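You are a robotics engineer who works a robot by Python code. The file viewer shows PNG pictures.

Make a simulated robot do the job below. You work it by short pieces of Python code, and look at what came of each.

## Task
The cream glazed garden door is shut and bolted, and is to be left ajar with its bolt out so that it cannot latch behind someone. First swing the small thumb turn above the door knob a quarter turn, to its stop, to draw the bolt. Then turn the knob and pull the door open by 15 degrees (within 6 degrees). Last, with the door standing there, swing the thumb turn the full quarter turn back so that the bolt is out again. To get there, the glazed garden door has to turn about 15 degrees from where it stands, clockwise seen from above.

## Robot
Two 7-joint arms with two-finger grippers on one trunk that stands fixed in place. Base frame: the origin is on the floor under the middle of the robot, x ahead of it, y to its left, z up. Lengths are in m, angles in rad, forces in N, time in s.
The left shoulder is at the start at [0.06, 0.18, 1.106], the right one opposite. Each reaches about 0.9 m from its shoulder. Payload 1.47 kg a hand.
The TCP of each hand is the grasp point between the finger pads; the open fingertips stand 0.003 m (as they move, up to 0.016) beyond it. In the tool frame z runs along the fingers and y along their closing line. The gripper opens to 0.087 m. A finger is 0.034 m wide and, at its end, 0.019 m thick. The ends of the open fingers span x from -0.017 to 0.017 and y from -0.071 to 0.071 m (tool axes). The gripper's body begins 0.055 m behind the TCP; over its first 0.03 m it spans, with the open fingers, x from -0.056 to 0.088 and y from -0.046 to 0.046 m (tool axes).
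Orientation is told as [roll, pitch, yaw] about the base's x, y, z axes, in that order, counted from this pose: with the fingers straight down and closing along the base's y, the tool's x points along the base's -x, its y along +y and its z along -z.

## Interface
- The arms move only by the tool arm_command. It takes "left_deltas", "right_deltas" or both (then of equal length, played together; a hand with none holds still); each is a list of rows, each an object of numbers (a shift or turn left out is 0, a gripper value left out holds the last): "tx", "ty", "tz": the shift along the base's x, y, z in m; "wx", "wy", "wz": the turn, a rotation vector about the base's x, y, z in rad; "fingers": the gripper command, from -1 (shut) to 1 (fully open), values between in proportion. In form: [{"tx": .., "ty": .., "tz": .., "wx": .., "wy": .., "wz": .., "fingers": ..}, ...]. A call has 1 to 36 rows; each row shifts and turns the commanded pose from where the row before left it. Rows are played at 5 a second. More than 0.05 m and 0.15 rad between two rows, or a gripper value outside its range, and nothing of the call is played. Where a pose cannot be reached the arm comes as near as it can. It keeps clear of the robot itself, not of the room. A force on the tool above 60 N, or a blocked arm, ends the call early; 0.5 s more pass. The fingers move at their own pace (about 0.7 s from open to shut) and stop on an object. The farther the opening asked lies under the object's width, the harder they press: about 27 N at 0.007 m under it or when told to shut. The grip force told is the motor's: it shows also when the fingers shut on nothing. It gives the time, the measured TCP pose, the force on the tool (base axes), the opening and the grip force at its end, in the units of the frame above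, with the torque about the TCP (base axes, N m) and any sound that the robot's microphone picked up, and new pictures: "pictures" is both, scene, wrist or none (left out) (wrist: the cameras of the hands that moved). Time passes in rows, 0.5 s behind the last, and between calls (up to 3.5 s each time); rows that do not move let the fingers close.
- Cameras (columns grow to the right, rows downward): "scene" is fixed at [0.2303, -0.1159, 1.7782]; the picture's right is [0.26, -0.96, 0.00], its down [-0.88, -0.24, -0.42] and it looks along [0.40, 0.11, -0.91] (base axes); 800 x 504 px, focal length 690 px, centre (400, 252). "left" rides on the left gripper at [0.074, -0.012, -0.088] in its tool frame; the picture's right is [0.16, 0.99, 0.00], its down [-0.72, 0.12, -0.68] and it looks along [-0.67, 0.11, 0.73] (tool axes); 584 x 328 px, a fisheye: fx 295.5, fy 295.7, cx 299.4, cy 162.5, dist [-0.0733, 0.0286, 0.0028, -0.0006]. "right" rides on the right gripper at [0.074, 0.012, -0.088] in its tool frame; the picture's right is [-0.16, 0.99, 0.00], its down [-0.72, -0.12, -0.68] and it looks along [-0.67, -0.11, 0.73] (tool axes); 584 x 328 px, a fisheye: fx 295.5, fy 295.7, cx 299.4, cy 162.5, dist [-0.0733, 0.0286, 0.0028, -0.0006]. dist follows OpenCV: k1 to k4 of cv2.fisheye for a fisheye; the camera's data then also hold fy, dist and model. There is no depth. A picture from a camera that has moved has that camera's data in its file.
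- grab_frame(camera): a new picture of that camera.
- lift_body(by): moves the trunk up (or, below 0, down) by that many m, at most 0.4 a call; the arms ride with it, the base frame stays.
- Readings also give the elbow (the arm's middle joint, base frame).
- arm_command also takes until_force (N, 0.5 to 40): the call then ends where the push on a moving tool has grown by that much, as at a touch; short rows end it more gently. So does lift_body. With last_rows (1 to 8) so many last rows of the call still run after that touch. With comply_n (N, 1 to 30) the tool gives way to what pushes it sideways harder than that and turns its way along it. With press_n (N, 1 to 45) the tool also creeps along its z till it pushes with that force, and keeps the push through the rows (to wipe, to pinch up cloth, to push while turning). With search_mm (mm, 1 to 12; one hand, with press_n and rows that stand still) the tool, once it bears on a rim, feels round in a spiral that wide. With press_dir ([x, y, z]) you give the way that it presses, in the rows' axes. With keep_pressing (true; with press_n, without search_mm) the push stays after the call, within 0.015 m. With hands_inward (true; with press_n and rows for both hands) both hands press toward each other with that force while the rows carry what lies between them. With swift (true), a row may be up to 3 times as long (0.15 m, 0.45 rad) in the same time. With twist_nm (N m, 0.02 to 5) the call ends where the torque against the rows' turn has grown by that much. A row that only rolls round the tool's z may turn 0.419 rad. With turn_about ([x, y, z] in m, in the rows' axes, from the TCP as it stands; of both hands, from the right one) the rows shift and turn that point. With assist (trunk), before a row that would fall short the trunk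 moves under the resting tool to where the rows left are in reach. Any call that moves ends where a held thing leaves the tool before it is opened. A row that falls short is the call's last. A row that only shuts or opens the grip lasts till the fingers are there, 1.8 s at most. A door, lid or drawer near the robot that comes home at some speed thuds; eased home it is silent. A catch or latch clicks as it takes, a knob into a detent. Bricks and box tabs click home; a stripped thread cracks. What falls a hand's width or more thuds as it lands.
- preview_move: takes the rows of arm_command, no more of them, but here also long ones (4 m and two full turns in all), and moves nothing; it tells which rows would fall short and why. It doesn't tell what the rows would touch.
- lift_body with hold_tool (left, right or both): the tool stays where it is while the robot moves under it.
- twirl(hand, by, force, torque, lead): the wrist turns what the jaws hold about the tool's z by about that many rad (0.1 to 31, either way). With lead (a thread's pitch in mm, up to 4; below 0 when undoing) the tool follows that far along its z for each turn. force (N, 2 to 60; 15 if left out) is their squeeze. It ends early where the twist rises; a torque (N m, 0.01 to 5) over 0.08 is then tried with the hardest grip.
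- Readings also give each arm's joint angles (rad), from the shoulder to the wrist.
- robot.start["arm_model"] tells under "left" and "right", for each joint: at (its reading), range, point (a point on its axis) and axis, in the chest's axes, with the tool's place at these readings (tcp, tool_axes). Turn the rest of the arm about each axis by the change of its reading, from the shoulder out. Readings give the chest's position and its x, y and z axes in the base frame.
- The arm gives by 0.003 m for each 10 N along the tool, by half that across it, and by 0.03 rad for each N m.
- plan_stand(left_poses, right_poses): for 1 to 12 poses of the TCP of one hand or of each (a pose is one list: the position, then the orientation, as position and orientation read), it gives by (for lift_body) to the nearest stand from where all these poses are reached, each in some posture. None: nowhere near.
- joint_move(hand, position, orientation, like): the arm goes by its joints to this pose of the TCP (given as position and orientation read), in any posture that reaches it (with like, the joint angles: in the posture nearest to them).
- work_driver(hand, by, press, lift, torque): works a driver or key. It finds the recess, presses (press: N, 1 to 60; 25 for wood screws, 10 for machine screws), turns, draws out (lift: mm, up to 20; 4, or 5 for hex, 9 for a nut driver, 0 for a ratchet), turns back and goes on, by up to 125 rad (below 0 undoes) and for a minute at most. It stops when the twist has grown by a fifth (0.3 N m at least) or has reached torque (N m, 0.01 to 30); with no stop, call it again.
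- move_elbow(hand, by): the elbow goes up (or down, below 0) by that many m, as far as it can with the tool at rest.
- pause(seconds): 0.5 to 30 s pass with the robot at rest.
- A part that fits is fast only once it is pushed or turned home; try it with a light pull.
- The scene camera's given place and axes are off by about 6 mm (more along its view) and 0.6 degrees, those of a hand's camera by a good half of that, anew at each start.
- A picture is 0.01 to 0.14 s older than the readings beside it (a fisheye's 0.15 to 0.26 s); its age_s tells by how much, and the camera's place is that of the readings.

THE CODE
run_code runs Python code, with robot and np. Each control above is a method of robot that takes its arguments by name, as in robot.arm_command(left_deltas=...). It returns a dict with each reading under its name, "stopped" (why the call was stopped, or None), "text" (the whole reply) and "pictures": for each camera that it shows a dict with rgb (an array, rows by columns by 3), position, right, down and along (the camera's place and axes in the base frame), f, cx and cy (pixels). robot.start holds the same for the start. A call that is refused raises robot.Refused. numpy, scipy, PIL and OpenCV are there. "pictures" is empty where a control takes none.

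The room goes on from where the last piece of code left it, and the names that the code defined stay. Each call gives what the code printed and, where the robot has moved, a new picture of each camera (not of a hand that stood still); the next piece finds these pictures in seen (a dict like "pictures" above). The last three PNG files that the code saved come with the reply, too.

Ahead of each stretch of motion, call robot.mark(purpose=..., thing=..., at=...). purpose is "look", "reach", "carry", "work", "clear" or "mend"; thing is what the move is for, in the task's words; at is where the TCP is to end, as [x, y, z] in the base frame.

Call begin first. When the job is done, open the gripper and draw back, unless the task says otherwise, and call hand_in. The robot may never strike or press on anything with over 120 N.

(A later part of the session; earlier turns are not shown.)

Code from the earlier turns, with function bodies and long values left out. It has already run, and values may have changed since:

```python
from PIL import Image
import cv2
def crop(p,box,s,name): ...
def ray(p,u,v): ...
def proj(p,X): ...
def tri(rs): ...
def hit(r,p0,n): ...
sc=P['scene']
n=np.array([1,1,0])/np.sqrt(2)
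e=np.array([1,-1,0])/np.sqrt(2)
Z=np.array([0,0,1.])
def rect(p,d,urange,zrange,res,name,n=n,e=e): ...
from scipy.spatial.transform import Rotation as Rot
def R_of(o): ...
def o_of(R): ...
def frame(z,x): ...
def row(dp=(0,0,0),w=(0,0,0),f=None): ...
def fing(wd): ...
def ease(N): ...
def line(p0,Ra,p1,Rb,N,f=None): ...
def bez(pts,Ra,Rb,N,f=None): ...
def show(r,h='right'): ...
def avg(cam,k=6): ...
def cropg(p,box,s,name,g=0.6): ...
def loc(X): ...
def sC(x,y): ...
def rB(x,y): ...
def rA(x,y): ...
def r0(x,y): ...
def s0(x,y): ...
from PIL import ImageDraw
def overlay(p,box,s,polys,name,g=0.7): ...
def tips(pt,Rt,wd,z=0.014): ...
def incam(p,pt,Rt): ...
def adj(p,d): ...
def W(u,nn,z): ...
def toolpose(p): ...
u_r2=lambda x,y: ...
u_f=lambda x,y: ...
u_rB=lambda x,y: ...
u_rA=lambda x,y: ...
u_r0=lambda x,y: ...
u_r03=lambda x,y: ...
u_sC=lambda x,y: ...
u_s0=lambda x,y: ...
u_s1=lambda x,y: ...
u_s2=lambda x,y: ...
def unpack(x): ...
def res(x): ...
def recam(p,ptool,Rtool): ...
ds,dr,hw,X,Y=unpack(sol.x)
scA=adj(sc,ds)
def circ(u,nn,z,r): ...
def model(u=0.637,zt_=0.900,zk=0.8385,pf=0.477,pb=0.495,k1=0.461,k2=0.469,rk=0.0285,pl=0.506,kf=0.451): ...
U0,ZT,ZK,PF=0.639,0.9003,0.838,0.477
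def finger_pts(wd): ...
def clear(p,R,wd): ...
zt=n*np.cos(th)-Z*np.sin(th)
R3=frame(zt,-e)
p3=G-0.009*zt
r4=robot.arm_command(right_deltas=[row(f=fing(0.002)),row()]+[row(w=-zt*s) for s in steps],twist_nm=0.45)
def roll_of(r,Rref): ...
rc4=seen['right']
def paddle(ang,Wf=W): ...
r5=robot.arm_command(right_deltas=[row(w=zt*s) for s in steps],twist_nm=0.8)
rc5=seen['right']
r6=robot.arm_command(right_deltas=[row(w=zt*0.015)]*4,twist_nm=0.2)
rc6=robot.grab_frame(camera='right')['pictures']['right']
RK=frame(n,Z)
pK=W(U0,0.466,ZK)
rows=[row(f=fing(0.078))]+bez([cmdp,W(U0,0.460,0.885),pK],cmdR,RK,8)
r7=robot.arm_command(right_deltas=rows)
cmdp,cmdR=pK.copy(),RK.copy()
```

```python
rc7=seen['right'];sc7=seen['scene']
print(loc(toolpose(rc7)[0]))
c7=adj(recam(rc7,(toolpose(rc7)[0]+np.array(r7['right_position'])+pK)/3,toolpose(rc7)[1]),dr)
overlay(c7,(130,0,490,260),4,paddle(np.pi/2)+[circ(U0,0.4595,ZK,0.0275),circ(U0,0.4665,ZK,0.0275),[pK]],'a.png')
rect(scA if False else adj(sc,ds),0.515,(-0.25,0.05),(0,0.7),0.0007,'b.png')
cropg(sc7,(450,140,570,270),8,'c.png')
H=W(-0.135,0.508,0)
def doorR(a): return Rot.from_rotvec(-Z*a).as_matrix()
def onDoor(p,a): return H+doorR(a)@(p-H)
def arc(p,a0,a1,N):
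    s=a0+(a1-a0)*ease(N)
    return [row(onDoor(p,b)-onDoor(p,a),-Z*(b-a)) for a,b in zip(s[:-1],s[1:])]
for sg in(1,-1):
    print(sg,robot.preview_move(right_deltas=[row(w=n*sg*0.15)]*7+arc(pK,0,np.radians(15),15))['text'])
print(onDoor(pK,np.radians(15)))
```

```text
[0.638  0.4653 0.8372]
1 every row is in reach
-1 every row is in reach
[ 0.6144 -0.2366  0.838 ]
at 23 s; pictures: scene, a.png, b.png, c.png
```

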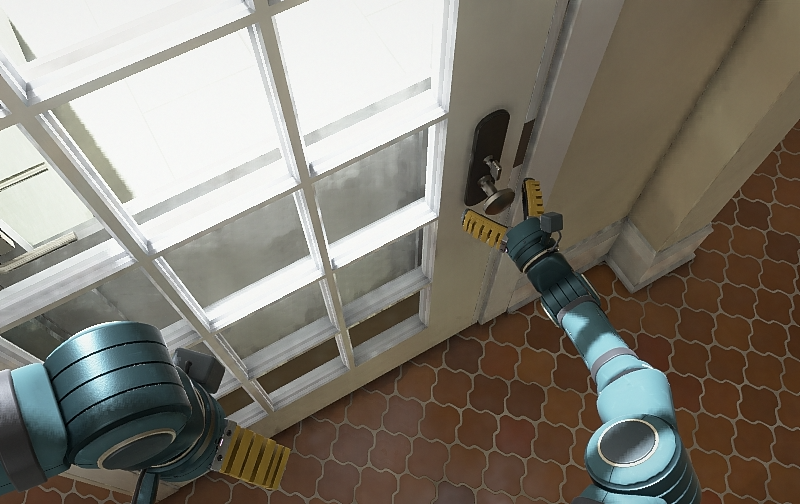

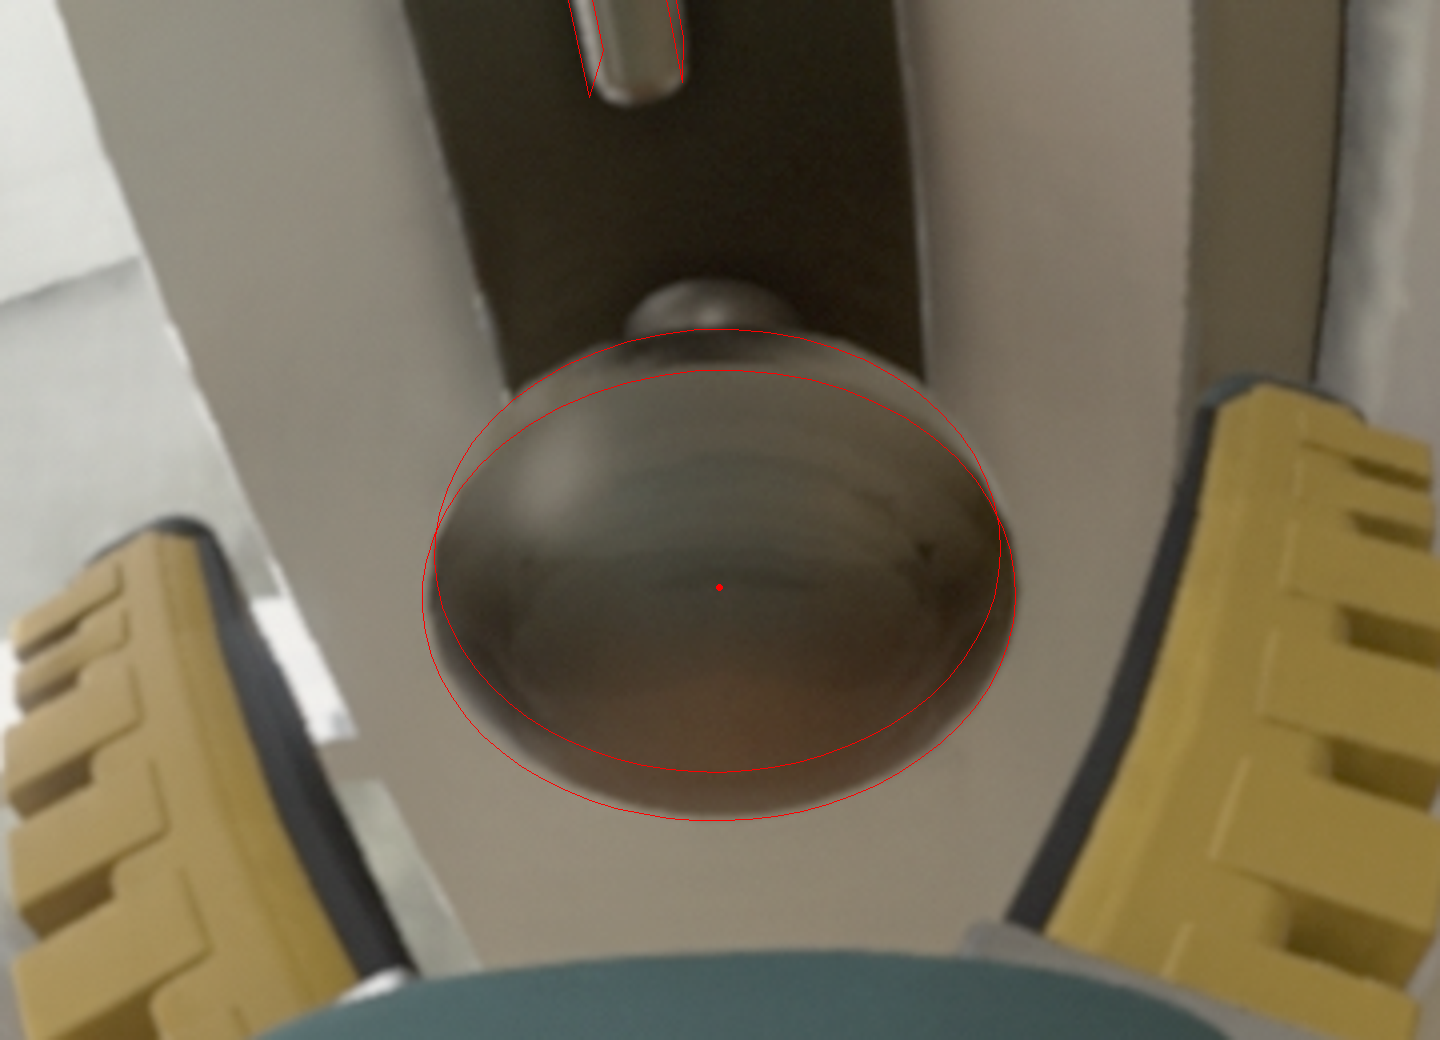

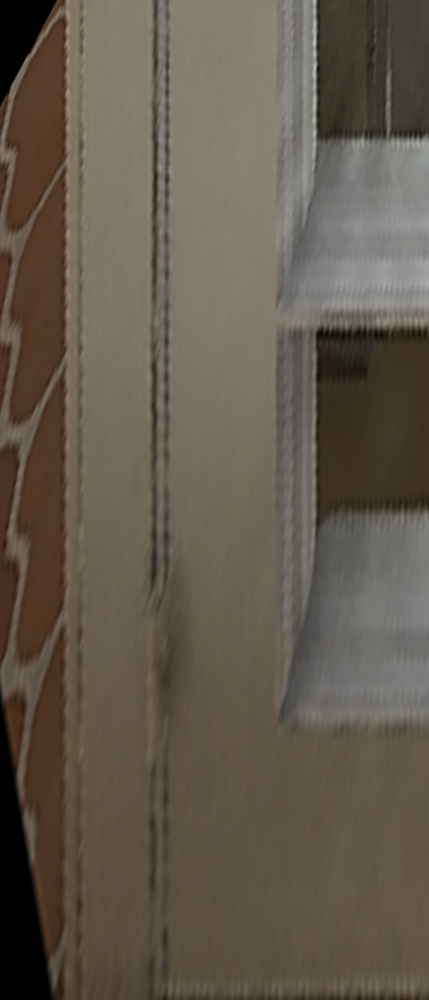

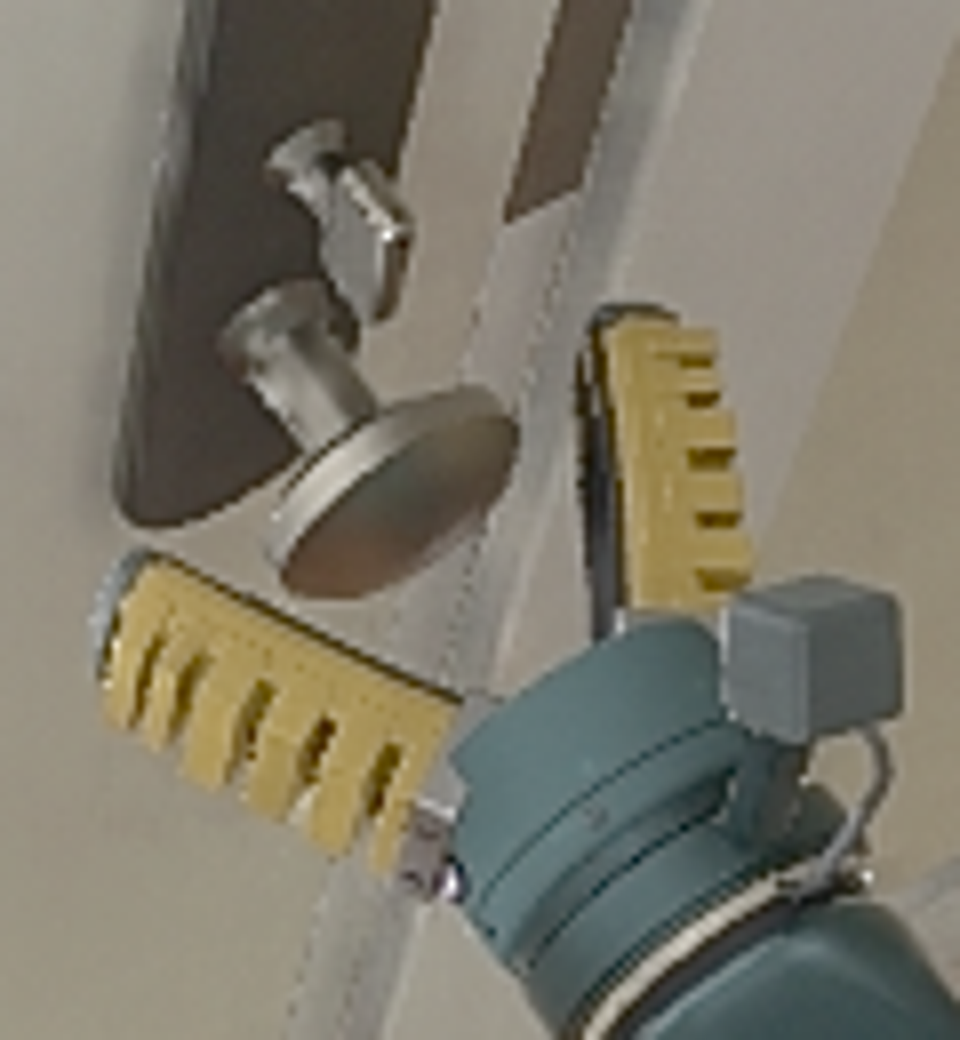

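```python
robot.mark(purpose='work',thing='door knob',at=pK.tolist())
r8=robot.arm_command(right_deltas=[row(W(0.0008,0.001,0.0012),f=fing(0.06)),row(f=-1)])
show(r8)
rc8=robot.grab_frame(camera='right')['pictures']['right']
steps=[0.03,0.05]+[0.07]*12+[0.06,0.04,0.03]
print(np.degrees(sum(steps)))
r9=robot.arm_command(right_deltas=[row(w=n*s) for s in steps],twist_nm=0.8)
show(r9);print(loc(np.array(r9['right_position'])),roll_of(r9,RK),np.array(r9['right_wrist_torque'])@n)
```

```text
stopped: None
  time 24.2
  right_position [0.7827, -0.1226, 0.8386]
  right_orientation [-1.411, 1.569, 2.521]
  right_force [-1.9, 2.8, -0.5]
  right_wrist_torque [0.03, 0.0, -0.02]
  right_gripper_width 0.0529
  right_grasp_force 26.2
  right_joint angles [0.508, 1.501, 0.487, 0.998, 1.381, 0.785, 0.436]
  right_elbow [0.3915, -0.3313, 1.045]
  right joints allow a turn about the tool's z of [2.443, -4.363]
  chest position [0.0304, 0.0011, 1.1049]
60.160568488736445
stopped: stopped in row 5 (right hand): the torque grew by the amount asked; the commanded pose is now the measured one
  time 26.7
  right_position [0.7828, -0.1226, 0.8383]
  right_orientation [-1.573, 1.354, 2.359]
  right_force [-0.2, 0.1, -0.4]
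  right_wrist_torque [0.09, 0.09, 0.03]
  right_gripper_width 0.0532
  right_grasp_force 26.0
  right_joint angles [0.506, 1.499, 0.482, 1.002, 1.396, 0.787, 0.644]
  right_elbow [0.3869, -0.3302, 1.0445]
  right joints allow a turn about the tool's z of [2.269, -4.712]
  chest position [0.0306, 0.0009, 1.1048]
  stopped in row 5 (right hand) the torque grew by the amount asked; the commanded pose is now the measured one
[0.6402 0.4668 0.8383] [ 0.2859 -0.0037 12.4215] 0.12727922061357855
at 27 s; pictures: scene, right
```

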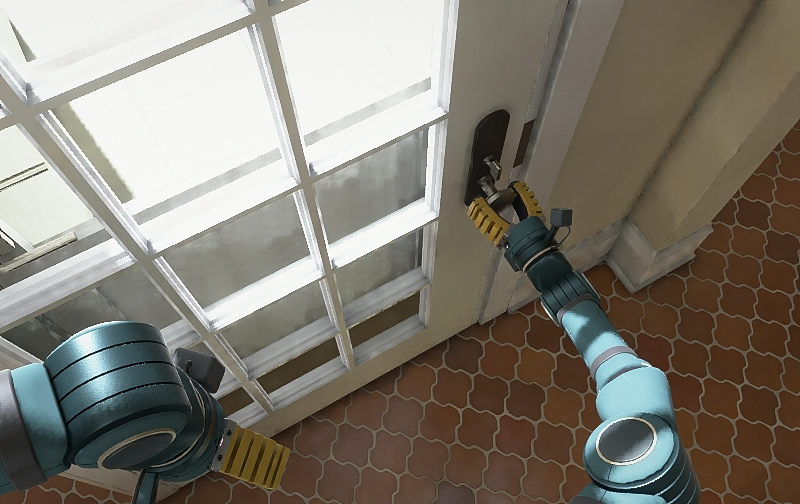

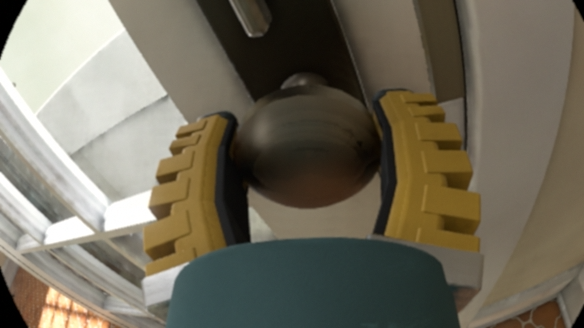

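```python
rc9=seen['right']
def rectg(p,d,ur,zr,res,g=0.6):
    rect(p,d,ur,zr,res,'/tmp/t.png');a=np.asarray(Image.open('/tmp/t.png'),float)
    return (np.clip(a/130,0,1)**g*255).astype(np.uint8)
Image.fromarray(np.hstack([rectg(adj(q,dr),0.456,(U0-.035,U0+.035),(ZK-.035,ZK+.035),0.00014) for q in(rc7,rc8,rc9)])).save('a.png')
```

```text
at 27 s; pictures: t.png, a.png
```

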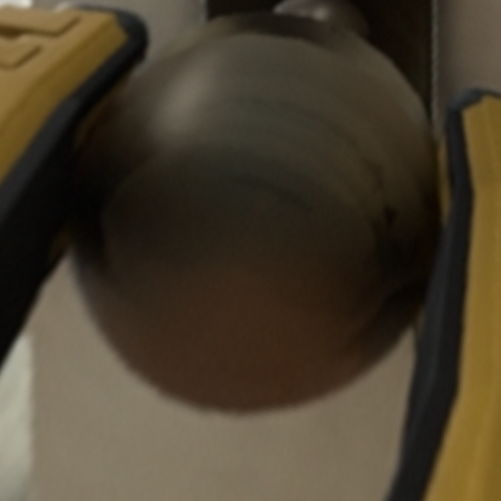

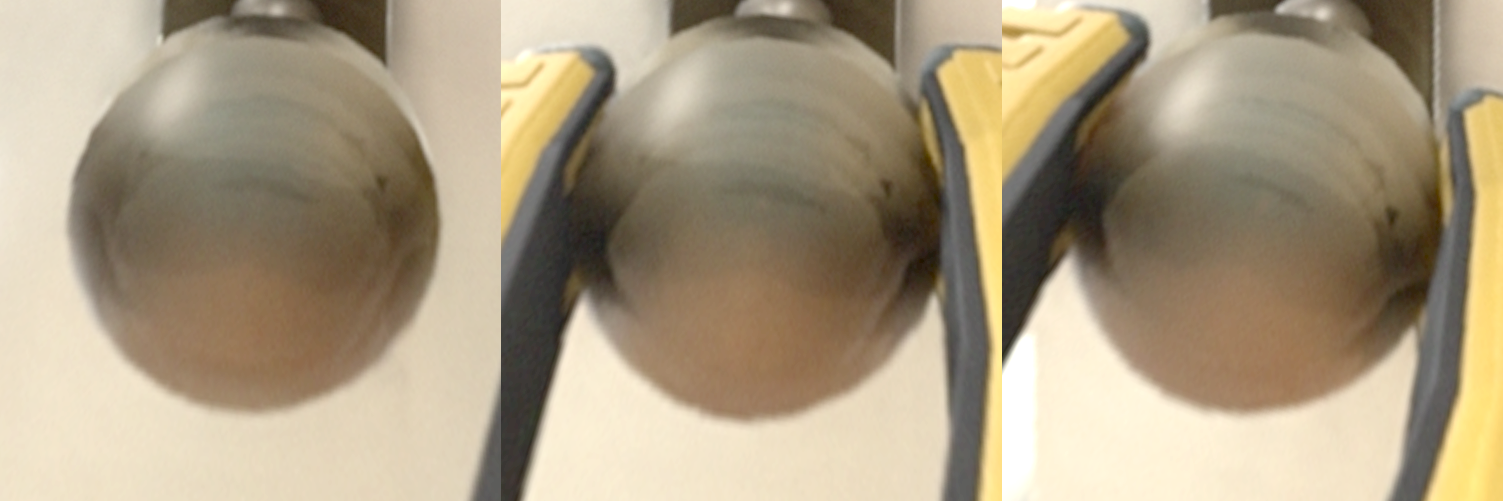

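```python
r10=robot.arm_command(right_deltas=[row(w=n*s) for s in [0.02,0.03,0.04,0.04,0.04,0.04,0.04]],twist_nm=1.4)
show(r10);print(loc(np.array(r10['right_position'])),roll_of(r10,RK),np.array(r10['right_wrist_torque'])@n)
rc10=robot.grab_frame(camera='right')['pictures']['right']
Image.fromarray(np.hstack([rectg(adj(q,dr),0.456,(U0-.035,U0+.035),(ZK-.035,ZK+.035),0.00014) for q in(rc8,rc9,rc10)])).save('a.png')
```

```text
stopped: None
  time 29.2
  right_position [0.7825, -0.1228, 0.8383]
  right_orientation [-1.573, 1.118, 2.359]
  right_force [-0.9, 0.7, 2.0]
  right_wrist_torque [-0.32, -0.34, 0.0]
  right_gripper_width 0.0528
  right_grasp_force 25.9
  right_joint angles [0.503, 1.497, 0.471, 1.004, 1.405, 0.792, 0.876]
  right_elbow [0.3903, -0.3316, 1.0469]
  right joints allow a turn about the tool's z of [2.094, -4.014]
  chest position [0.0304, 0.001, 1.1049]
[0.6401 0.4665 0.8383] [ 0.2821 -0.0078 25.9433] -0.4666904755831213
at 29 s; pictures: scene, right, t.png, a.png
```

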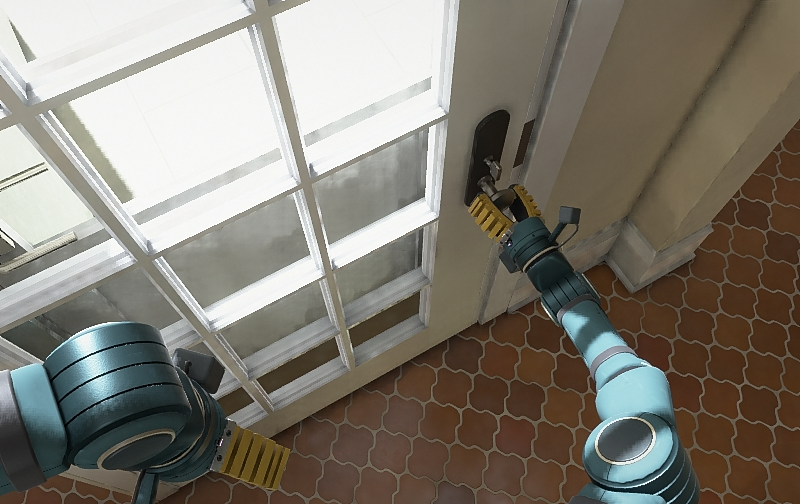

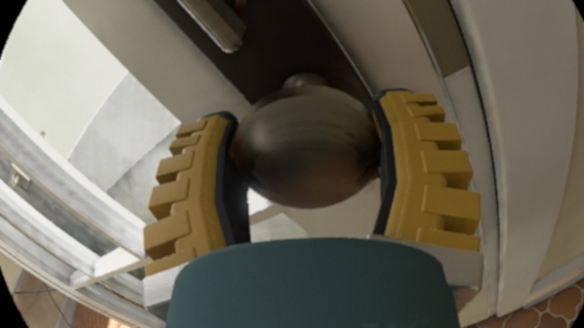

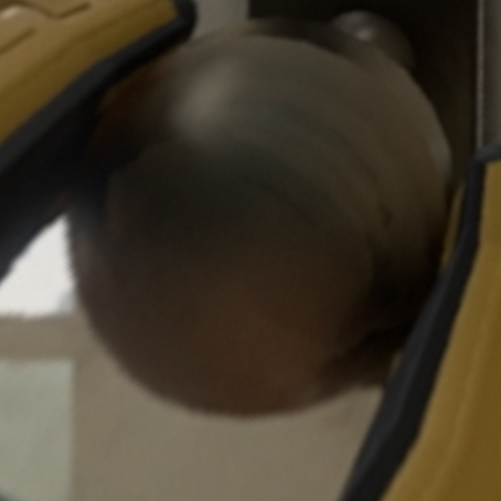

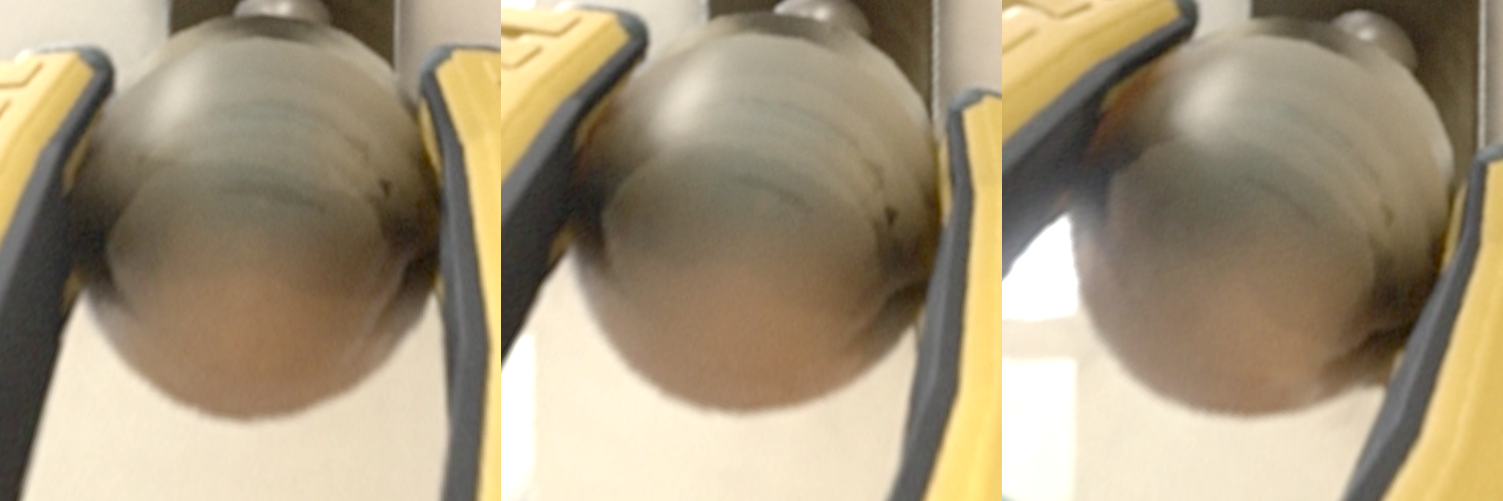

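```python
r11=robot.arm_command(right_deltas=[row(w=n*s) for s in [0.03]+[0.04]*14+[0.03]],twist_nm=0.7)
show(r11);print(loc(np.array(r11['right_position'])),roll_of(r11,RK),np.array(r11['right_wrist_torque'])@n)
rc11=robot.grab_frame(camera='right')['pictures']['right']
def kn(q):
    a=np.asarray(q['rgb'],float)[75:215,225:395]
    return cv2.resize((np.clip(a/110,0,1)**0.7*255).astype(np.uint8),None,fx=4,fy=4,interpolation=cv2.INTER_CUBIC)
Image.fromarray(np.vstack([np.hstack([kn(rc8),kn(rc9)]),np.hstack([kn(rc10),kn(rc11)])])).save('a.png')
```

```text
stopped: None
  time 33.4
  right_position [0.7828, -0.1229, 0.8384]
  right_orientation [-1.574, 0.504, 2.355]
  right_force [0.3, -1.2, 1.4]
  right_wrist_torque [-0.2, -0.08, -0.07]
  right_gripper_width 0.0533
  right_grasp_force 25.8
  right_joint angles [0.494, 1.494, 0.452, 1.004, 1.431, 0.805, 1.484]
  right_elbow [0.3908, -0.3274, 1.0463]
  right joints allow a turn about the tool's z of [1.396, -5.585]
  chest position [0.0305, 0.0009, 1.1048]
[0.6404 0.4666 0.8384] [ 0.104   0.1344 61.1228] -0.1979898987322333
at 33 s; pictures: scene, right, a.png
```

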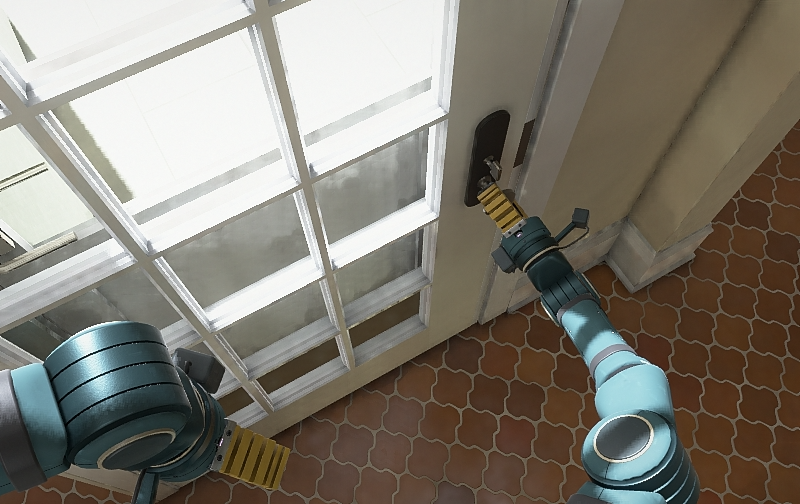

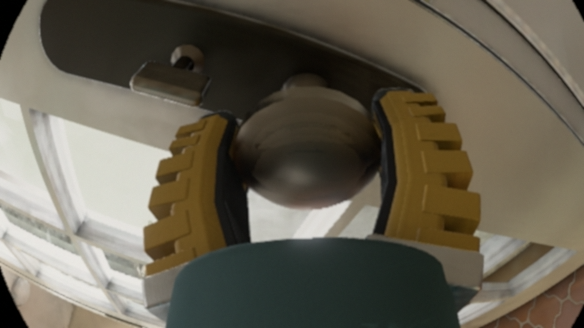

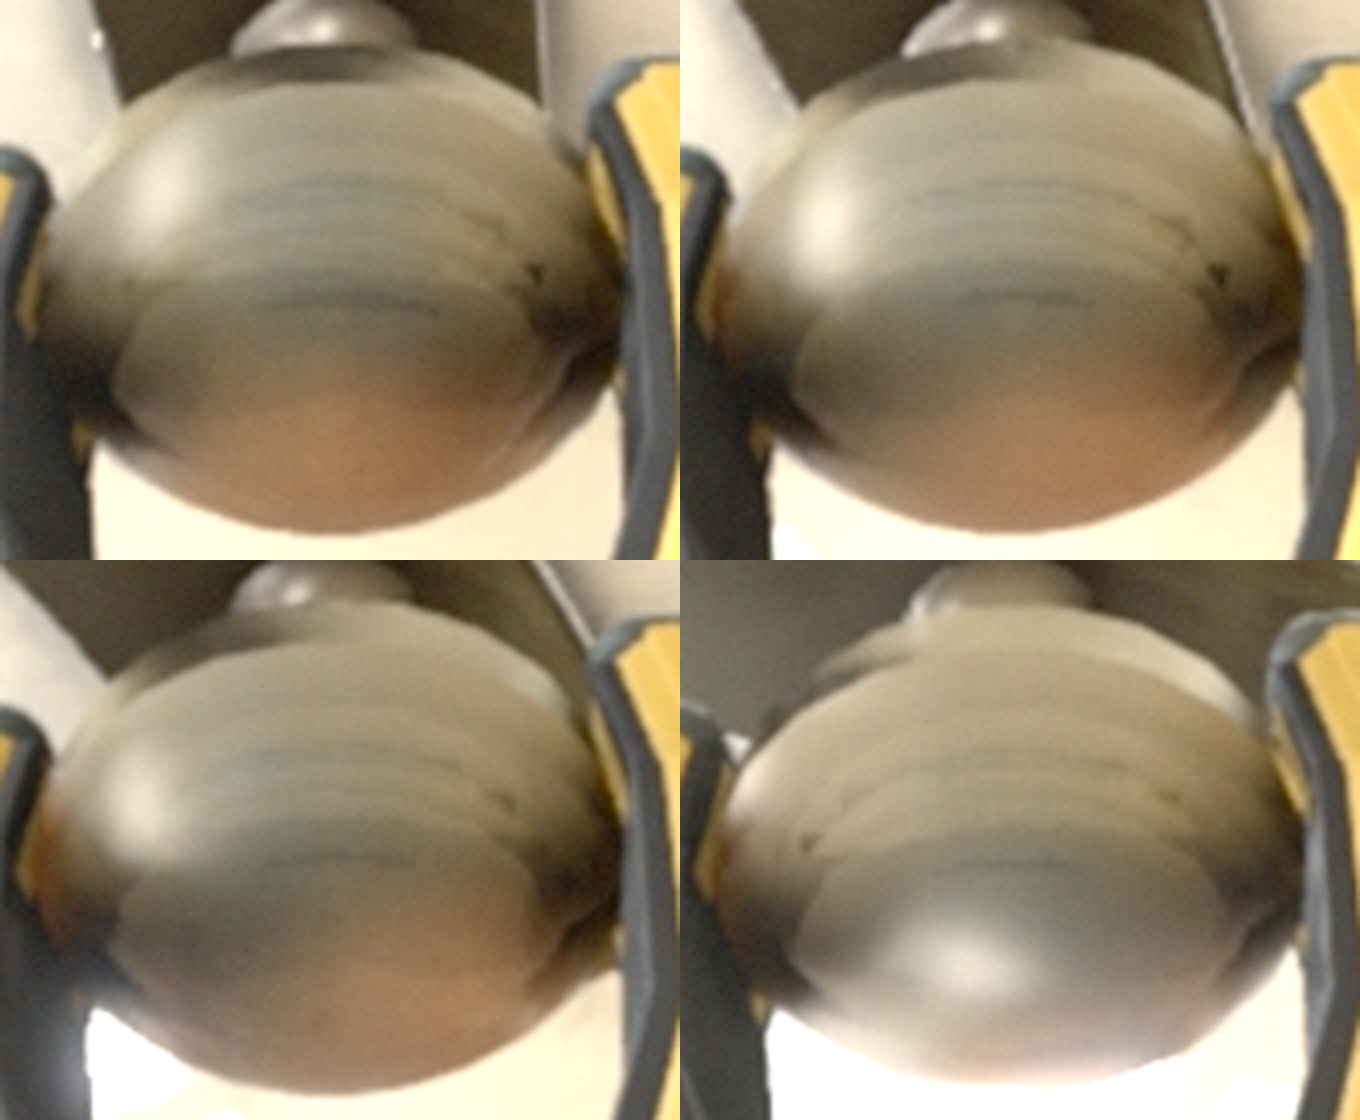

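```python
from scipy.ndimage import map_coordinates, gaussian_filter1d
def edge(q,nn,angs):
    c=adj(q,dr);im=np.asarray(q['rgb'],float)
    rs=np.linspace(0.0235,0.0325,91);out=[];st=[]
    for a in angs:
        uv=proj(c,np.array([W(U0+r*np.sin(a),nn,ZK+r*np.cos(a)) for r in rs]))
        v=np.stack([map_coordinates(im[...,k],[uv[:,1],uv[:,0]],order=1) for k in range(3)],1);st.append(v)
        gq=np.linalg.norm(gaussian_filter1d(v,3,axis=0,order=1),axis=1);i=np.argmax(gq);s=slice(max(i-8,0),i+9)
        out.append((rs[s]*gq[s]**3).sum()/(gq[s]**3).sum())
    return np.array(out),np.array(st)
img=Image.new('RGB',(1400,900),'white');d=ImageDraw.Draw(img)
for j,(q,ro) in enumerate([(rc7,0),(rc8,0),(rc9,12.4),(rc10,25.9),(rc11,61.1)]):
    rel=np.arange(130,231,0.5);an=np.radians(rel+ro)
    rr,_=edge(q,0.4595,an);rr=rr-np.polyval(np.polyfit(rel-180,rr,6),rel-180)
    d.line([((a-120)*7,100+j*170-x*4e5) for a,x in zip(rel+ro,rr)],fill='blue')
    print(ro,[(N,round(abs((rr*np.exp(1j*N*an)).mean())*1e6),round(np.degrees(np.angle((rr*np.exp(1j*N*an)).mean()))/N,1)) for N in(16,20,24,28,32,36,40,48)])
img.save('a.png')
```

```text
0 [(16, 16, np.float64(-4.1)), (20, 6, np.float64(7.5)), (24, 20, np.float64(-0.7)), (28, 9, np.float64(4.2)), (32, 9, np.float64(-0.5)), (36, 19, np.float64(-3.0)), (40, 10, np.float64(0.9)), (48, 7, np.float64(-3.0))]
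0 [(16, 12, np.float64(-8.0)), (20, 40, np.float64(6.3)), (24, 21, np.float64(-1.0)), (28, 8, np.float64(0.5)), (32, 18, np.float64(2.1)), (36, 15, np.float64(2.9)), (40, 8, np.float64(3.7)), (48, 3, np.float64(1.4))]
12.4 [(16, 9, np.float64(4.9)), (20, 20, np.float64(6.0)), (24, 11, np.float64(2.7)), (28, 12, np.float64(4.2)), (32, 23, np.float64(-4.6)), (36, 7, np.float64(-0.7)), (40, 9, np.float64(-1.4)), (48, 5, np.float64(-0.5))]
25.9 [(16, 7, np.float64(-1.2)), (20, 10, np.float64(3.6)), (24, 9, np.float64(6.7)), (28, 33, np.float64(5.2)), (32, 22, np.float64(1.0)), (36, 17, np.float64(-0.3)), (40, 23, np.float64(-3.4)), (48, 9, np.float64(0.6))]
61.1 [(16, 83, np.float64(-3.5)), (20, 67, np.float64(-5.2)), (24, 51, np.float64(7.4)), (28, 40, np.float64(5.3)), (32, 25, np.float64(0.3)), (36, 38, np.float64(1.2)), (40, 12, np.float64(-1.2)), (48, 11, np.float64(1.6))]
at 33 s; pictures: a.png
```

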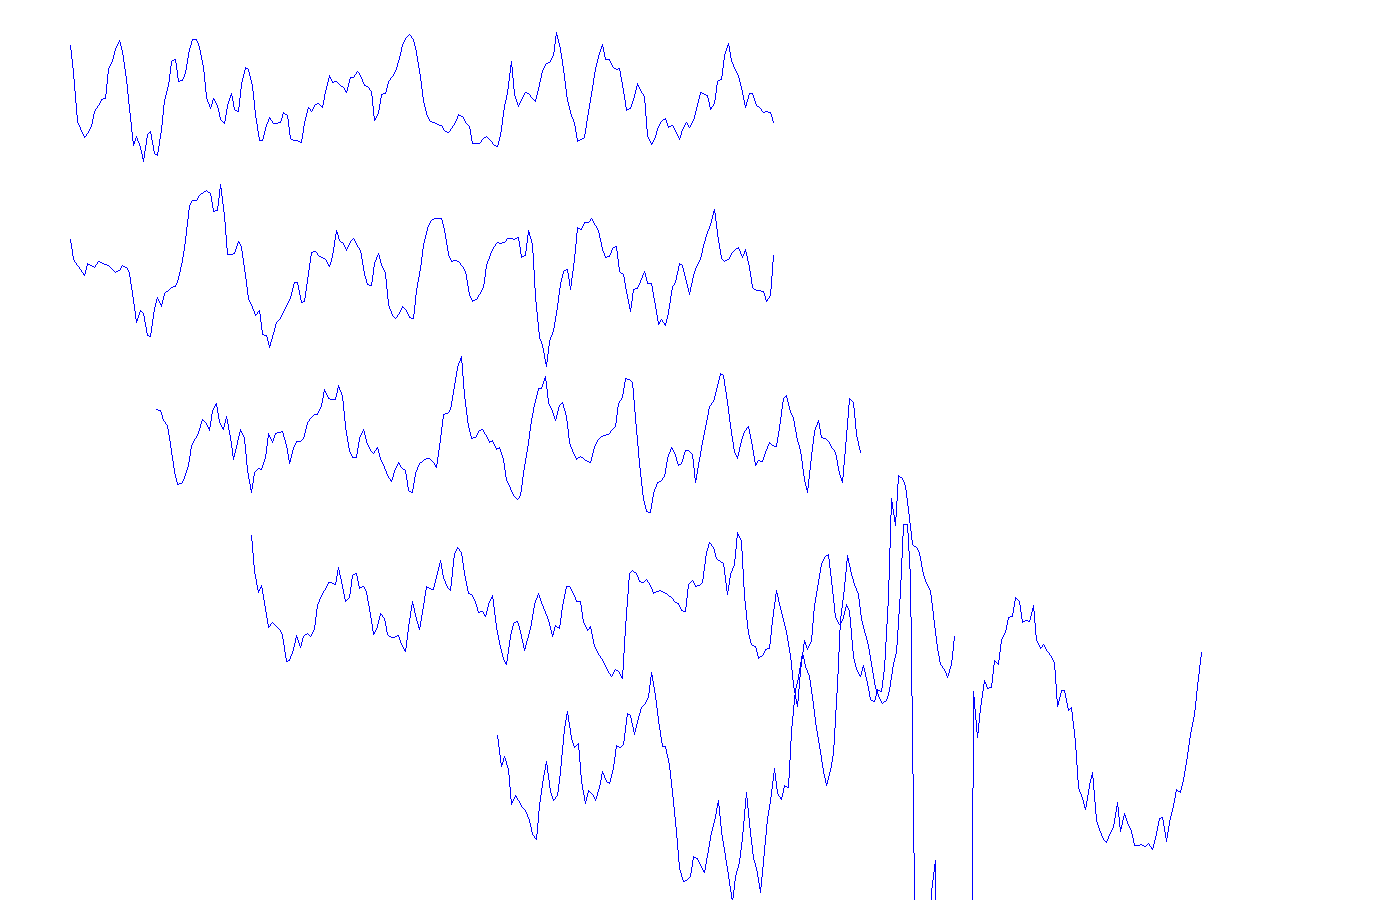

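```python
pK=W(0.6402,0.4667,0.8384)
a1=0.016/0.775
robot.mark(purpose='work',thing='glazed garden door',at=onDoor(pK,a1).tolist())
r12=robot.arm_command(right_deltas=arc(pK,0,a1,8),until_force=12)
show(r12);print(loc(np.array(r12['right_position'])),roll_of(r12,RK),np.array(r12['right_wrist_torque'])@n,loc(np.array(r12['right_force'])))
```

```text
stopped: stopped in row 5 (right hand): the force on the tool changed by as much as was asked; the commanded pose now lies on the row's line, as far along as the tool got
  time 34.9
  right_position [0.7816, -0.1226, 0.8377]
  right_orientation [-1.575, 0.49, 2.346]
  right_force [1.4, 1.5, 0.0]
  right_wrist_torque [0.05, -0.02, -0.01]
  right_gripper_width 0.0528
  right_grasp_force 25.6
  right_joint angles [0.499, 1.491, 0.459, 1.018, 1.44, 0.799, 1.48]
  right_elbow [0.3866, -0.332, 1.0468]
  right joints allow a turn about the tool's z of [1.396, -5.585]
  chest position [0.0309, 0.001, 1.1048]
  stopped in row 5 (right hand) the force on the tool changed by as much as was asked; the commanded pose now lies on the row's line, as far along as the tool got
[0.6394 0.466  0.8377] [-0.3092  0.4458 61.9235] 0.021213203435596427 [-0.0707  2.0506  0.    ]
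at 35 s; pictures: scene
```

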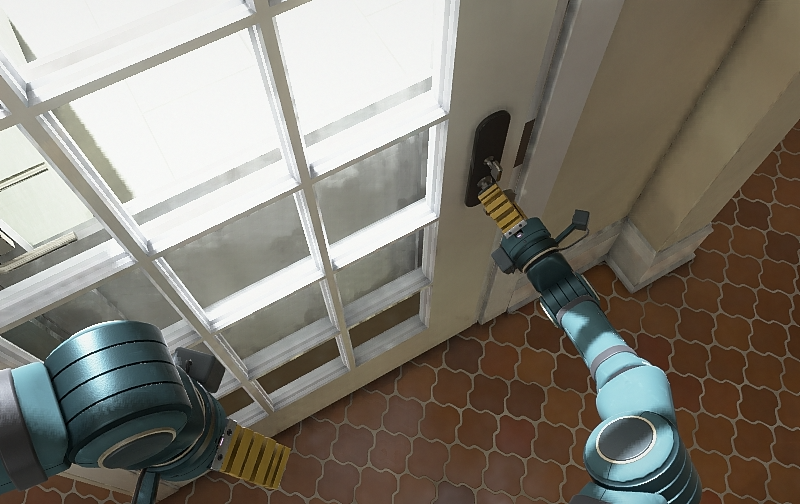

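```python
robot.mark(purpose='work',thing='door knob',at=pK.tolist())
Rnow=R_of(r12['right_orientation'])
Rgoal=Rot.from_rotvec(n*np.radians(5)).as_matrix()@RK
r13=robot.arm_command(right_deltas=line(W(0.640,0.466,0.838),Rnow,pK,Rgoal,16),twist_nm=0.8)
show(r13);print(loc(np.array(r13['right_position'])),roll_of(r13,RK),np.array(r13['right_wrist_torque'])@n,loc(np.array(r13['right_force'])))
```

```text
stopped: None
  time 38.5
  right_position [0.7809, -0.124, 0.837]
  right_orientation [-1.576, 1.473, 2.35]
  right_force [0.8, -0.3, 2.1]
  right_wrist_torque [0.19, 0.18, 0.01]
  right_gripper_width 0.0534
  right_grasp_force 25.2
  right_joint angles [0.524, 1.501, 0.508, 1.018, 1.382, 0.771, 0.51]
  right_elbow [0.3879, -0.3363, 1.0421]
  right joints allow a turn about the tool's z of [2.443, -4.538]
  chest position [0.0304, 0.0009, 1.1049]
[0.6399 0.4645 0.837 ] [-0.0567  0.0319  5.6032] 0.26162950903902255 [0.7778 0.3536 2.1   ]
at 38 s; pictures: scene, right
```

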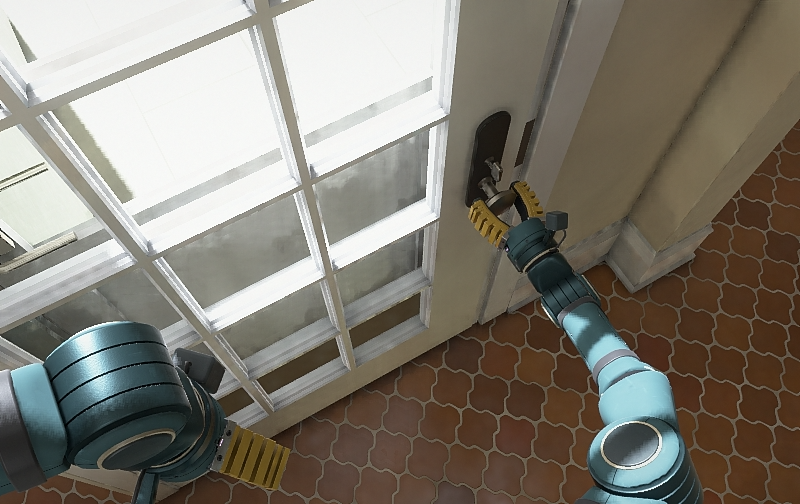

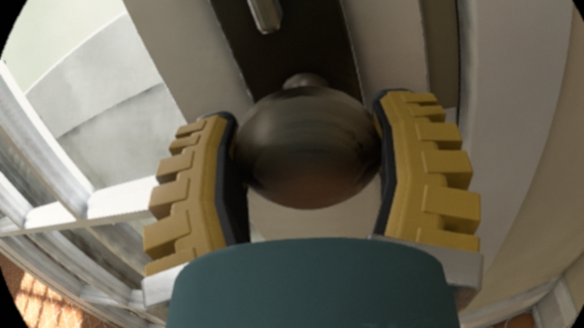

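```python
r14=robot.arm_command(right_deltas=[row(w=-n*s) for s in [0.03]+[0.05]*11],twist_nm=0.3)
show(r14);print(loc(np.array(r14['right_position'])),roll_of(r14,RK),np.array(r14['right_wrist_torque'])@n,loc(np.array(r14['right_force'])))
```

```text
stopped: stopped in row 3 (right hand): the torque grew by the amount asked; the commanded pose is now the measured one
  time 39.6
  right_position [0.7808, -0.1241, 0.8372]
  right_orientation [-1.669, 1.55, 2.256]
  right_force [1.3, -0.8, 2.1]
  right_wrist_torque [0.2, 0.16, -0.03]
  right_gripper_width 0.0537
  right_grasp_force 25.6
  right_joint angles [0.525, 1.503, 0.513, 1.018, 1.375, 0.77, 0.435]
  right_elbow [0.3851, -0.3332, 1.0435]
  right joints allow a turn about the tool's z of [2.443, -4.538]
  chest position [0.0304, 0.0009, 1.1049]
  stopped in row 3 (right hand) the torque grew by the amount asked; the commanded pose is now the measured one
[0.6399 0.4644 0.8372] [-0.1141  0.118   1.1857] 0.2545584412271571 [1.4849 0.3536 2.1   ]
at 40 s; pictures: scene, right
```

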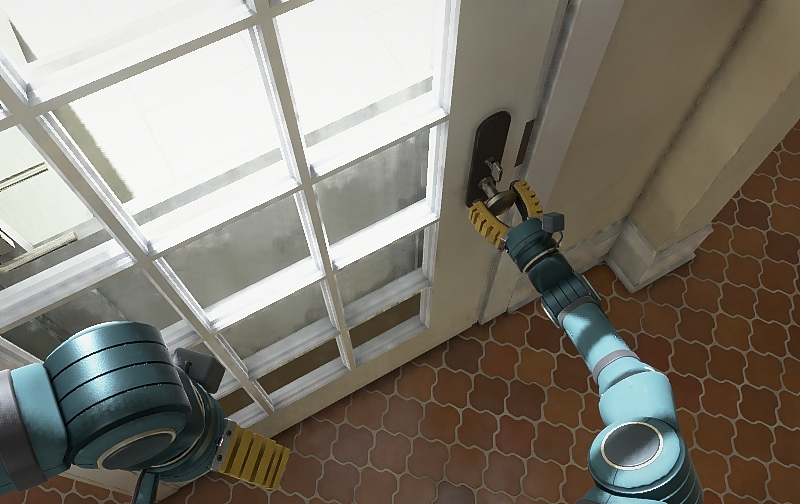

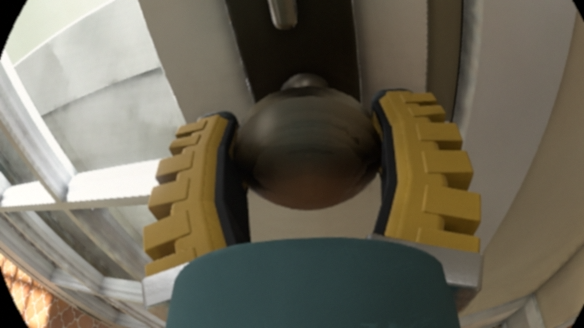

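```python
pK=W(0.640,0.4655,0.838)
A=np.radians(15);a1=np.radians(1.6)
robot.mark(purpose='work',thing='glazed garden door',at=onDoor(pK,A).tolist())
r15=robot.arm_command(right_deltas=arc(pK,0,a1,6),until_force=14)
show(r15);print(loc(np.array(r15['right_position'])),loc(np.array(r15['right_force'])))
if not r15['stopped']:
    N=22;s=ease(N);an=a1+(A-a1)*s
    q=np.clip((s-0.35)/0.65,0,1);ro=np.radians(38)*(3*q*q-2*q**3)
    Rs=[doorR(a)@Rot.from_rotvec(n*b).as_matrix()@RK for a,b in zip(an,ro)]
    ps=[onDoor(pK,a) for a in an]
    rows=[row(ps[i+1]-ps[i],Rot.from_matrix(Rs[i+1]@Rs[i].T).as_rotvec()) for i in range(N)]
    r16=robot.arm_command(right_deltas=rows)
    print(r16['text']);print(ps[-1])
```

```text
stopped: None
  time 41.2
  right_position [0.7639, -0.1371, 0.8389]
  right_orientation [-1.663, 1.548, 2.237]
  right_force [0.8, -0.7, -0.5]
  right_wrist_torque [0.2, 0.16, -0.12]
  right_gripper_width 0.0537
  right_grasp_force 25.3
  right_joint angles [0.592, 1.466, 0.539, 1.131, 1.417, 0.752, 0.344]
  right_elbow [0.3729, -0.3584, 1.0459]
  right joints allow a turn about the tool's z of [2.618, -4.538]
  chest position [0.0303, 0.0008, 1.1048]
[0.6371 0.4432 0.8389] [ 1.0607  0.0707 -0.5   ]
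time: 46.0
left_position: [0.2795, 0.0693, 1.1868]
left_orientation: [0.001, 0.001, -0.001]
left_force: [1.4, 0.2, -0.8]
left_wrist_torque: [-0.02, -0.02, 0.0]
left_gripper_width: 0.0868
left_grasp_force: 0.1
left_joint angles: [-0.499, -0.129, 0.213, 2.258, -0.25, 1.251, 0.815]
left_elbow: [0.0467, 0.3043, 1.4497]
right_position: [0.6108, -0.2367, 0.8386]
right_orientation: [-1.575, 0.888, 2.09]
right_force: [-2.2, 3.0, 2.5]
right_wrist_torque: [0.06, 0.13, -0.18]
right_gripper_width: 0.0537
right_grasp_force: 25.5
right_joint angles: [1.075, 1.302, 0.653, 1.801, 1.751, 0.768, 0.354]
right_elbow: [0.2516, -0.4911, 1.0649]
right joints allow a turn about the tool's z of: [2.618, -3.491]
trunk travel left (down, up): [-0.105, 0.125]
chest position: [0.0301, 0.0012, 1.1049]
chest axes: [[1.0, 0.0, 0.0004], [0.0, 1.0, -0.0003], [-0.0004, 0.0003, 1.0]]
[ 0.6144 -0.2378  0.838 ]
at 46 s; pictures: scene, right
```

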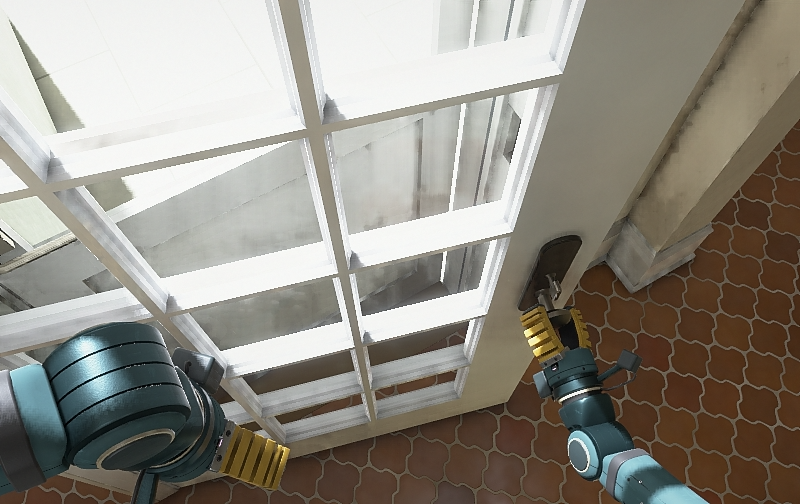

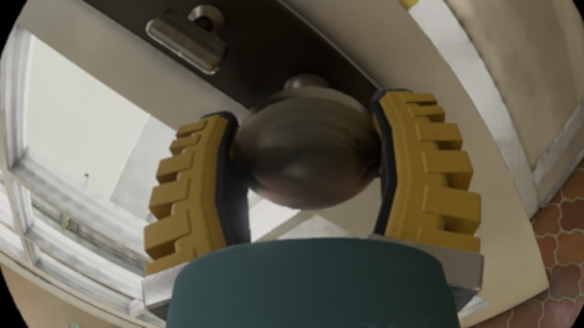

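```python
sc16=seen['scene'];rc16=seen['right']
def ang2(p,a,b,z):
    A_=hit(ray(p,*a),[0,0,z],Z);B_=hit(ray(p,*b),[0,0,z],Z);d=B_-A_
    return np.degrees(np.arctan2(d[1],d[0])),A_,B_
print(sc16['position'],sc['position'])
print(ang2(scA,(292,459),(507,402),0.008),ang2(scA,(180,487),(477,322),0.008))
def doorM(polys,a,off=np.zeros(3)): return [[onDoor(np.array(x),a)+off for x in pl] for pl in polys]
M=paddle(np.pi/2)+[circ(U0,0.4595,ZK,0.0275),circ(U0,0.4665,ZK,0.0275),circ(U0,0.506,ZT,0.009)]
tp16=toolpose(rc16);print(tp16[0])
pav=(tp16[0]+np.array(r16['right_position']))/2
off=pav-onDoor(W(0.640,0.4667,0.8384),A);print(off)
overlay(adj(recam(rc16,pav,tp16[1]),dr),(130,0,490,260),4,doorM(M,A,off),'a.png')
overlay(adj(sc16,ds),(500,220,620,360),8,doorM(M,A,off),'b.png')
for deg in(18,20,23,26):
  for dep,tz in((0.009,0.012),(0.011,0.012),(0.013,0.012)):
    t=np.radians(deg);z_=n*np.cos(t)-Z*np.sin(t);R=frame(z_,-e);p=W(U0,PF+dep,ZT)-tz*z_
    print(deg,dep,tz,loc(p),'exit',round(1000*min(clear(p-s*z_,R,0.018) for s in np.linspace(0,.04,9)),1),[float(round(1000*clear(p,Rot.from_rotvec(z_*np.radians(a)).as_matrix()@R,0.008),1)) for a in range(0,91,15)])
```

```text
[ 0.2303 -0.1159  1.7782] [ 0.2303 -0.1159  1.7782]
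(np.float64(-59.94030386221186), array([0.4046, 0.2144, 0.008 ]), array([ 0.6868, -0.2732,  0.008 ])) (np.float64(-44.92267990859599), array([0.2684, 0.4576, 0.008 ]), array([ 0.8782, -0.1506,  0.008 ]))
[ 0.6112 -0.237   0.8388]
[-0.0045  0.0003  0.0003]
18 0.009 0.012 [0.639  0.4746 0.904 ] exit 4.2 [7.8, 5.8, 4.4, 7.6, 13.3, 20.8, 24.8]
18 0.011 0.012 [0.639  0.4766 0.904 ] exit 4.0 [7.5, 5.5, 4.2, 7.7, 13.7, 21.4, 26.2]
18 0.013 0.012 [0.639  0.4786 0.904 ] exit 3.8 [7.2, 5.1, 4.1, 7.8, 14.2, 22.1, 27.8]
20 0.009 0.012 [0.639  0.4747 0.9044] exit 5.3 [9.0, 7.0, 5.5, 8.1, 13.5, 20.8, 24.4]
20 0.011 0.012 [0.639  0.4767 0.9044] exit 5.1 [8.7, 6.7, 5.3, 8.3, 14.1, 21.6, 25.8]
20 0.013 0.012 [0.639  0.4787 0.9044] exit 4.9 [8.4, 6.4, 5.2, 8.5, 14.6, 22.3, 27.3]
23 0.009 0.012 [0.639 0.475 0.905] exit 6.7 [10.7, 8.6, 7.0, 8.7, 13.8, 20.6, 23.9]
23 0.011 0.012 [0.639 0.477 0.905] exit 6.8 [10.5, 8.4, 7.0, 9.1, 14.4, 21.6, 25.3]
23 0.013 0.012 [0.639 0.479 0.905] exit 6.7 [10.3, 8.2, 6.9, 9.4, 15.1, 22.5, 26.7]
26 0.009 0.012 [0.639  0.4752 0.9056] exit 7.3 [12.2, 10.1, 7.7, 9.2, 14.0, 20.5, 23.4]
26 0.011 0.012 [0.639  0.4772 0.9056] exit 7.8 [12.1, 10.1, 8.0, 9.7, 14.7, 21.5, 24.8]
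26 0.013 0.012 [0.639  0.4792 0.9056] exit 8.2 [12.0, 9.9, 8.4, 10.3, 15.5, 22.5, 26.2]
at 46 s; pictures: a.png, b.png
```

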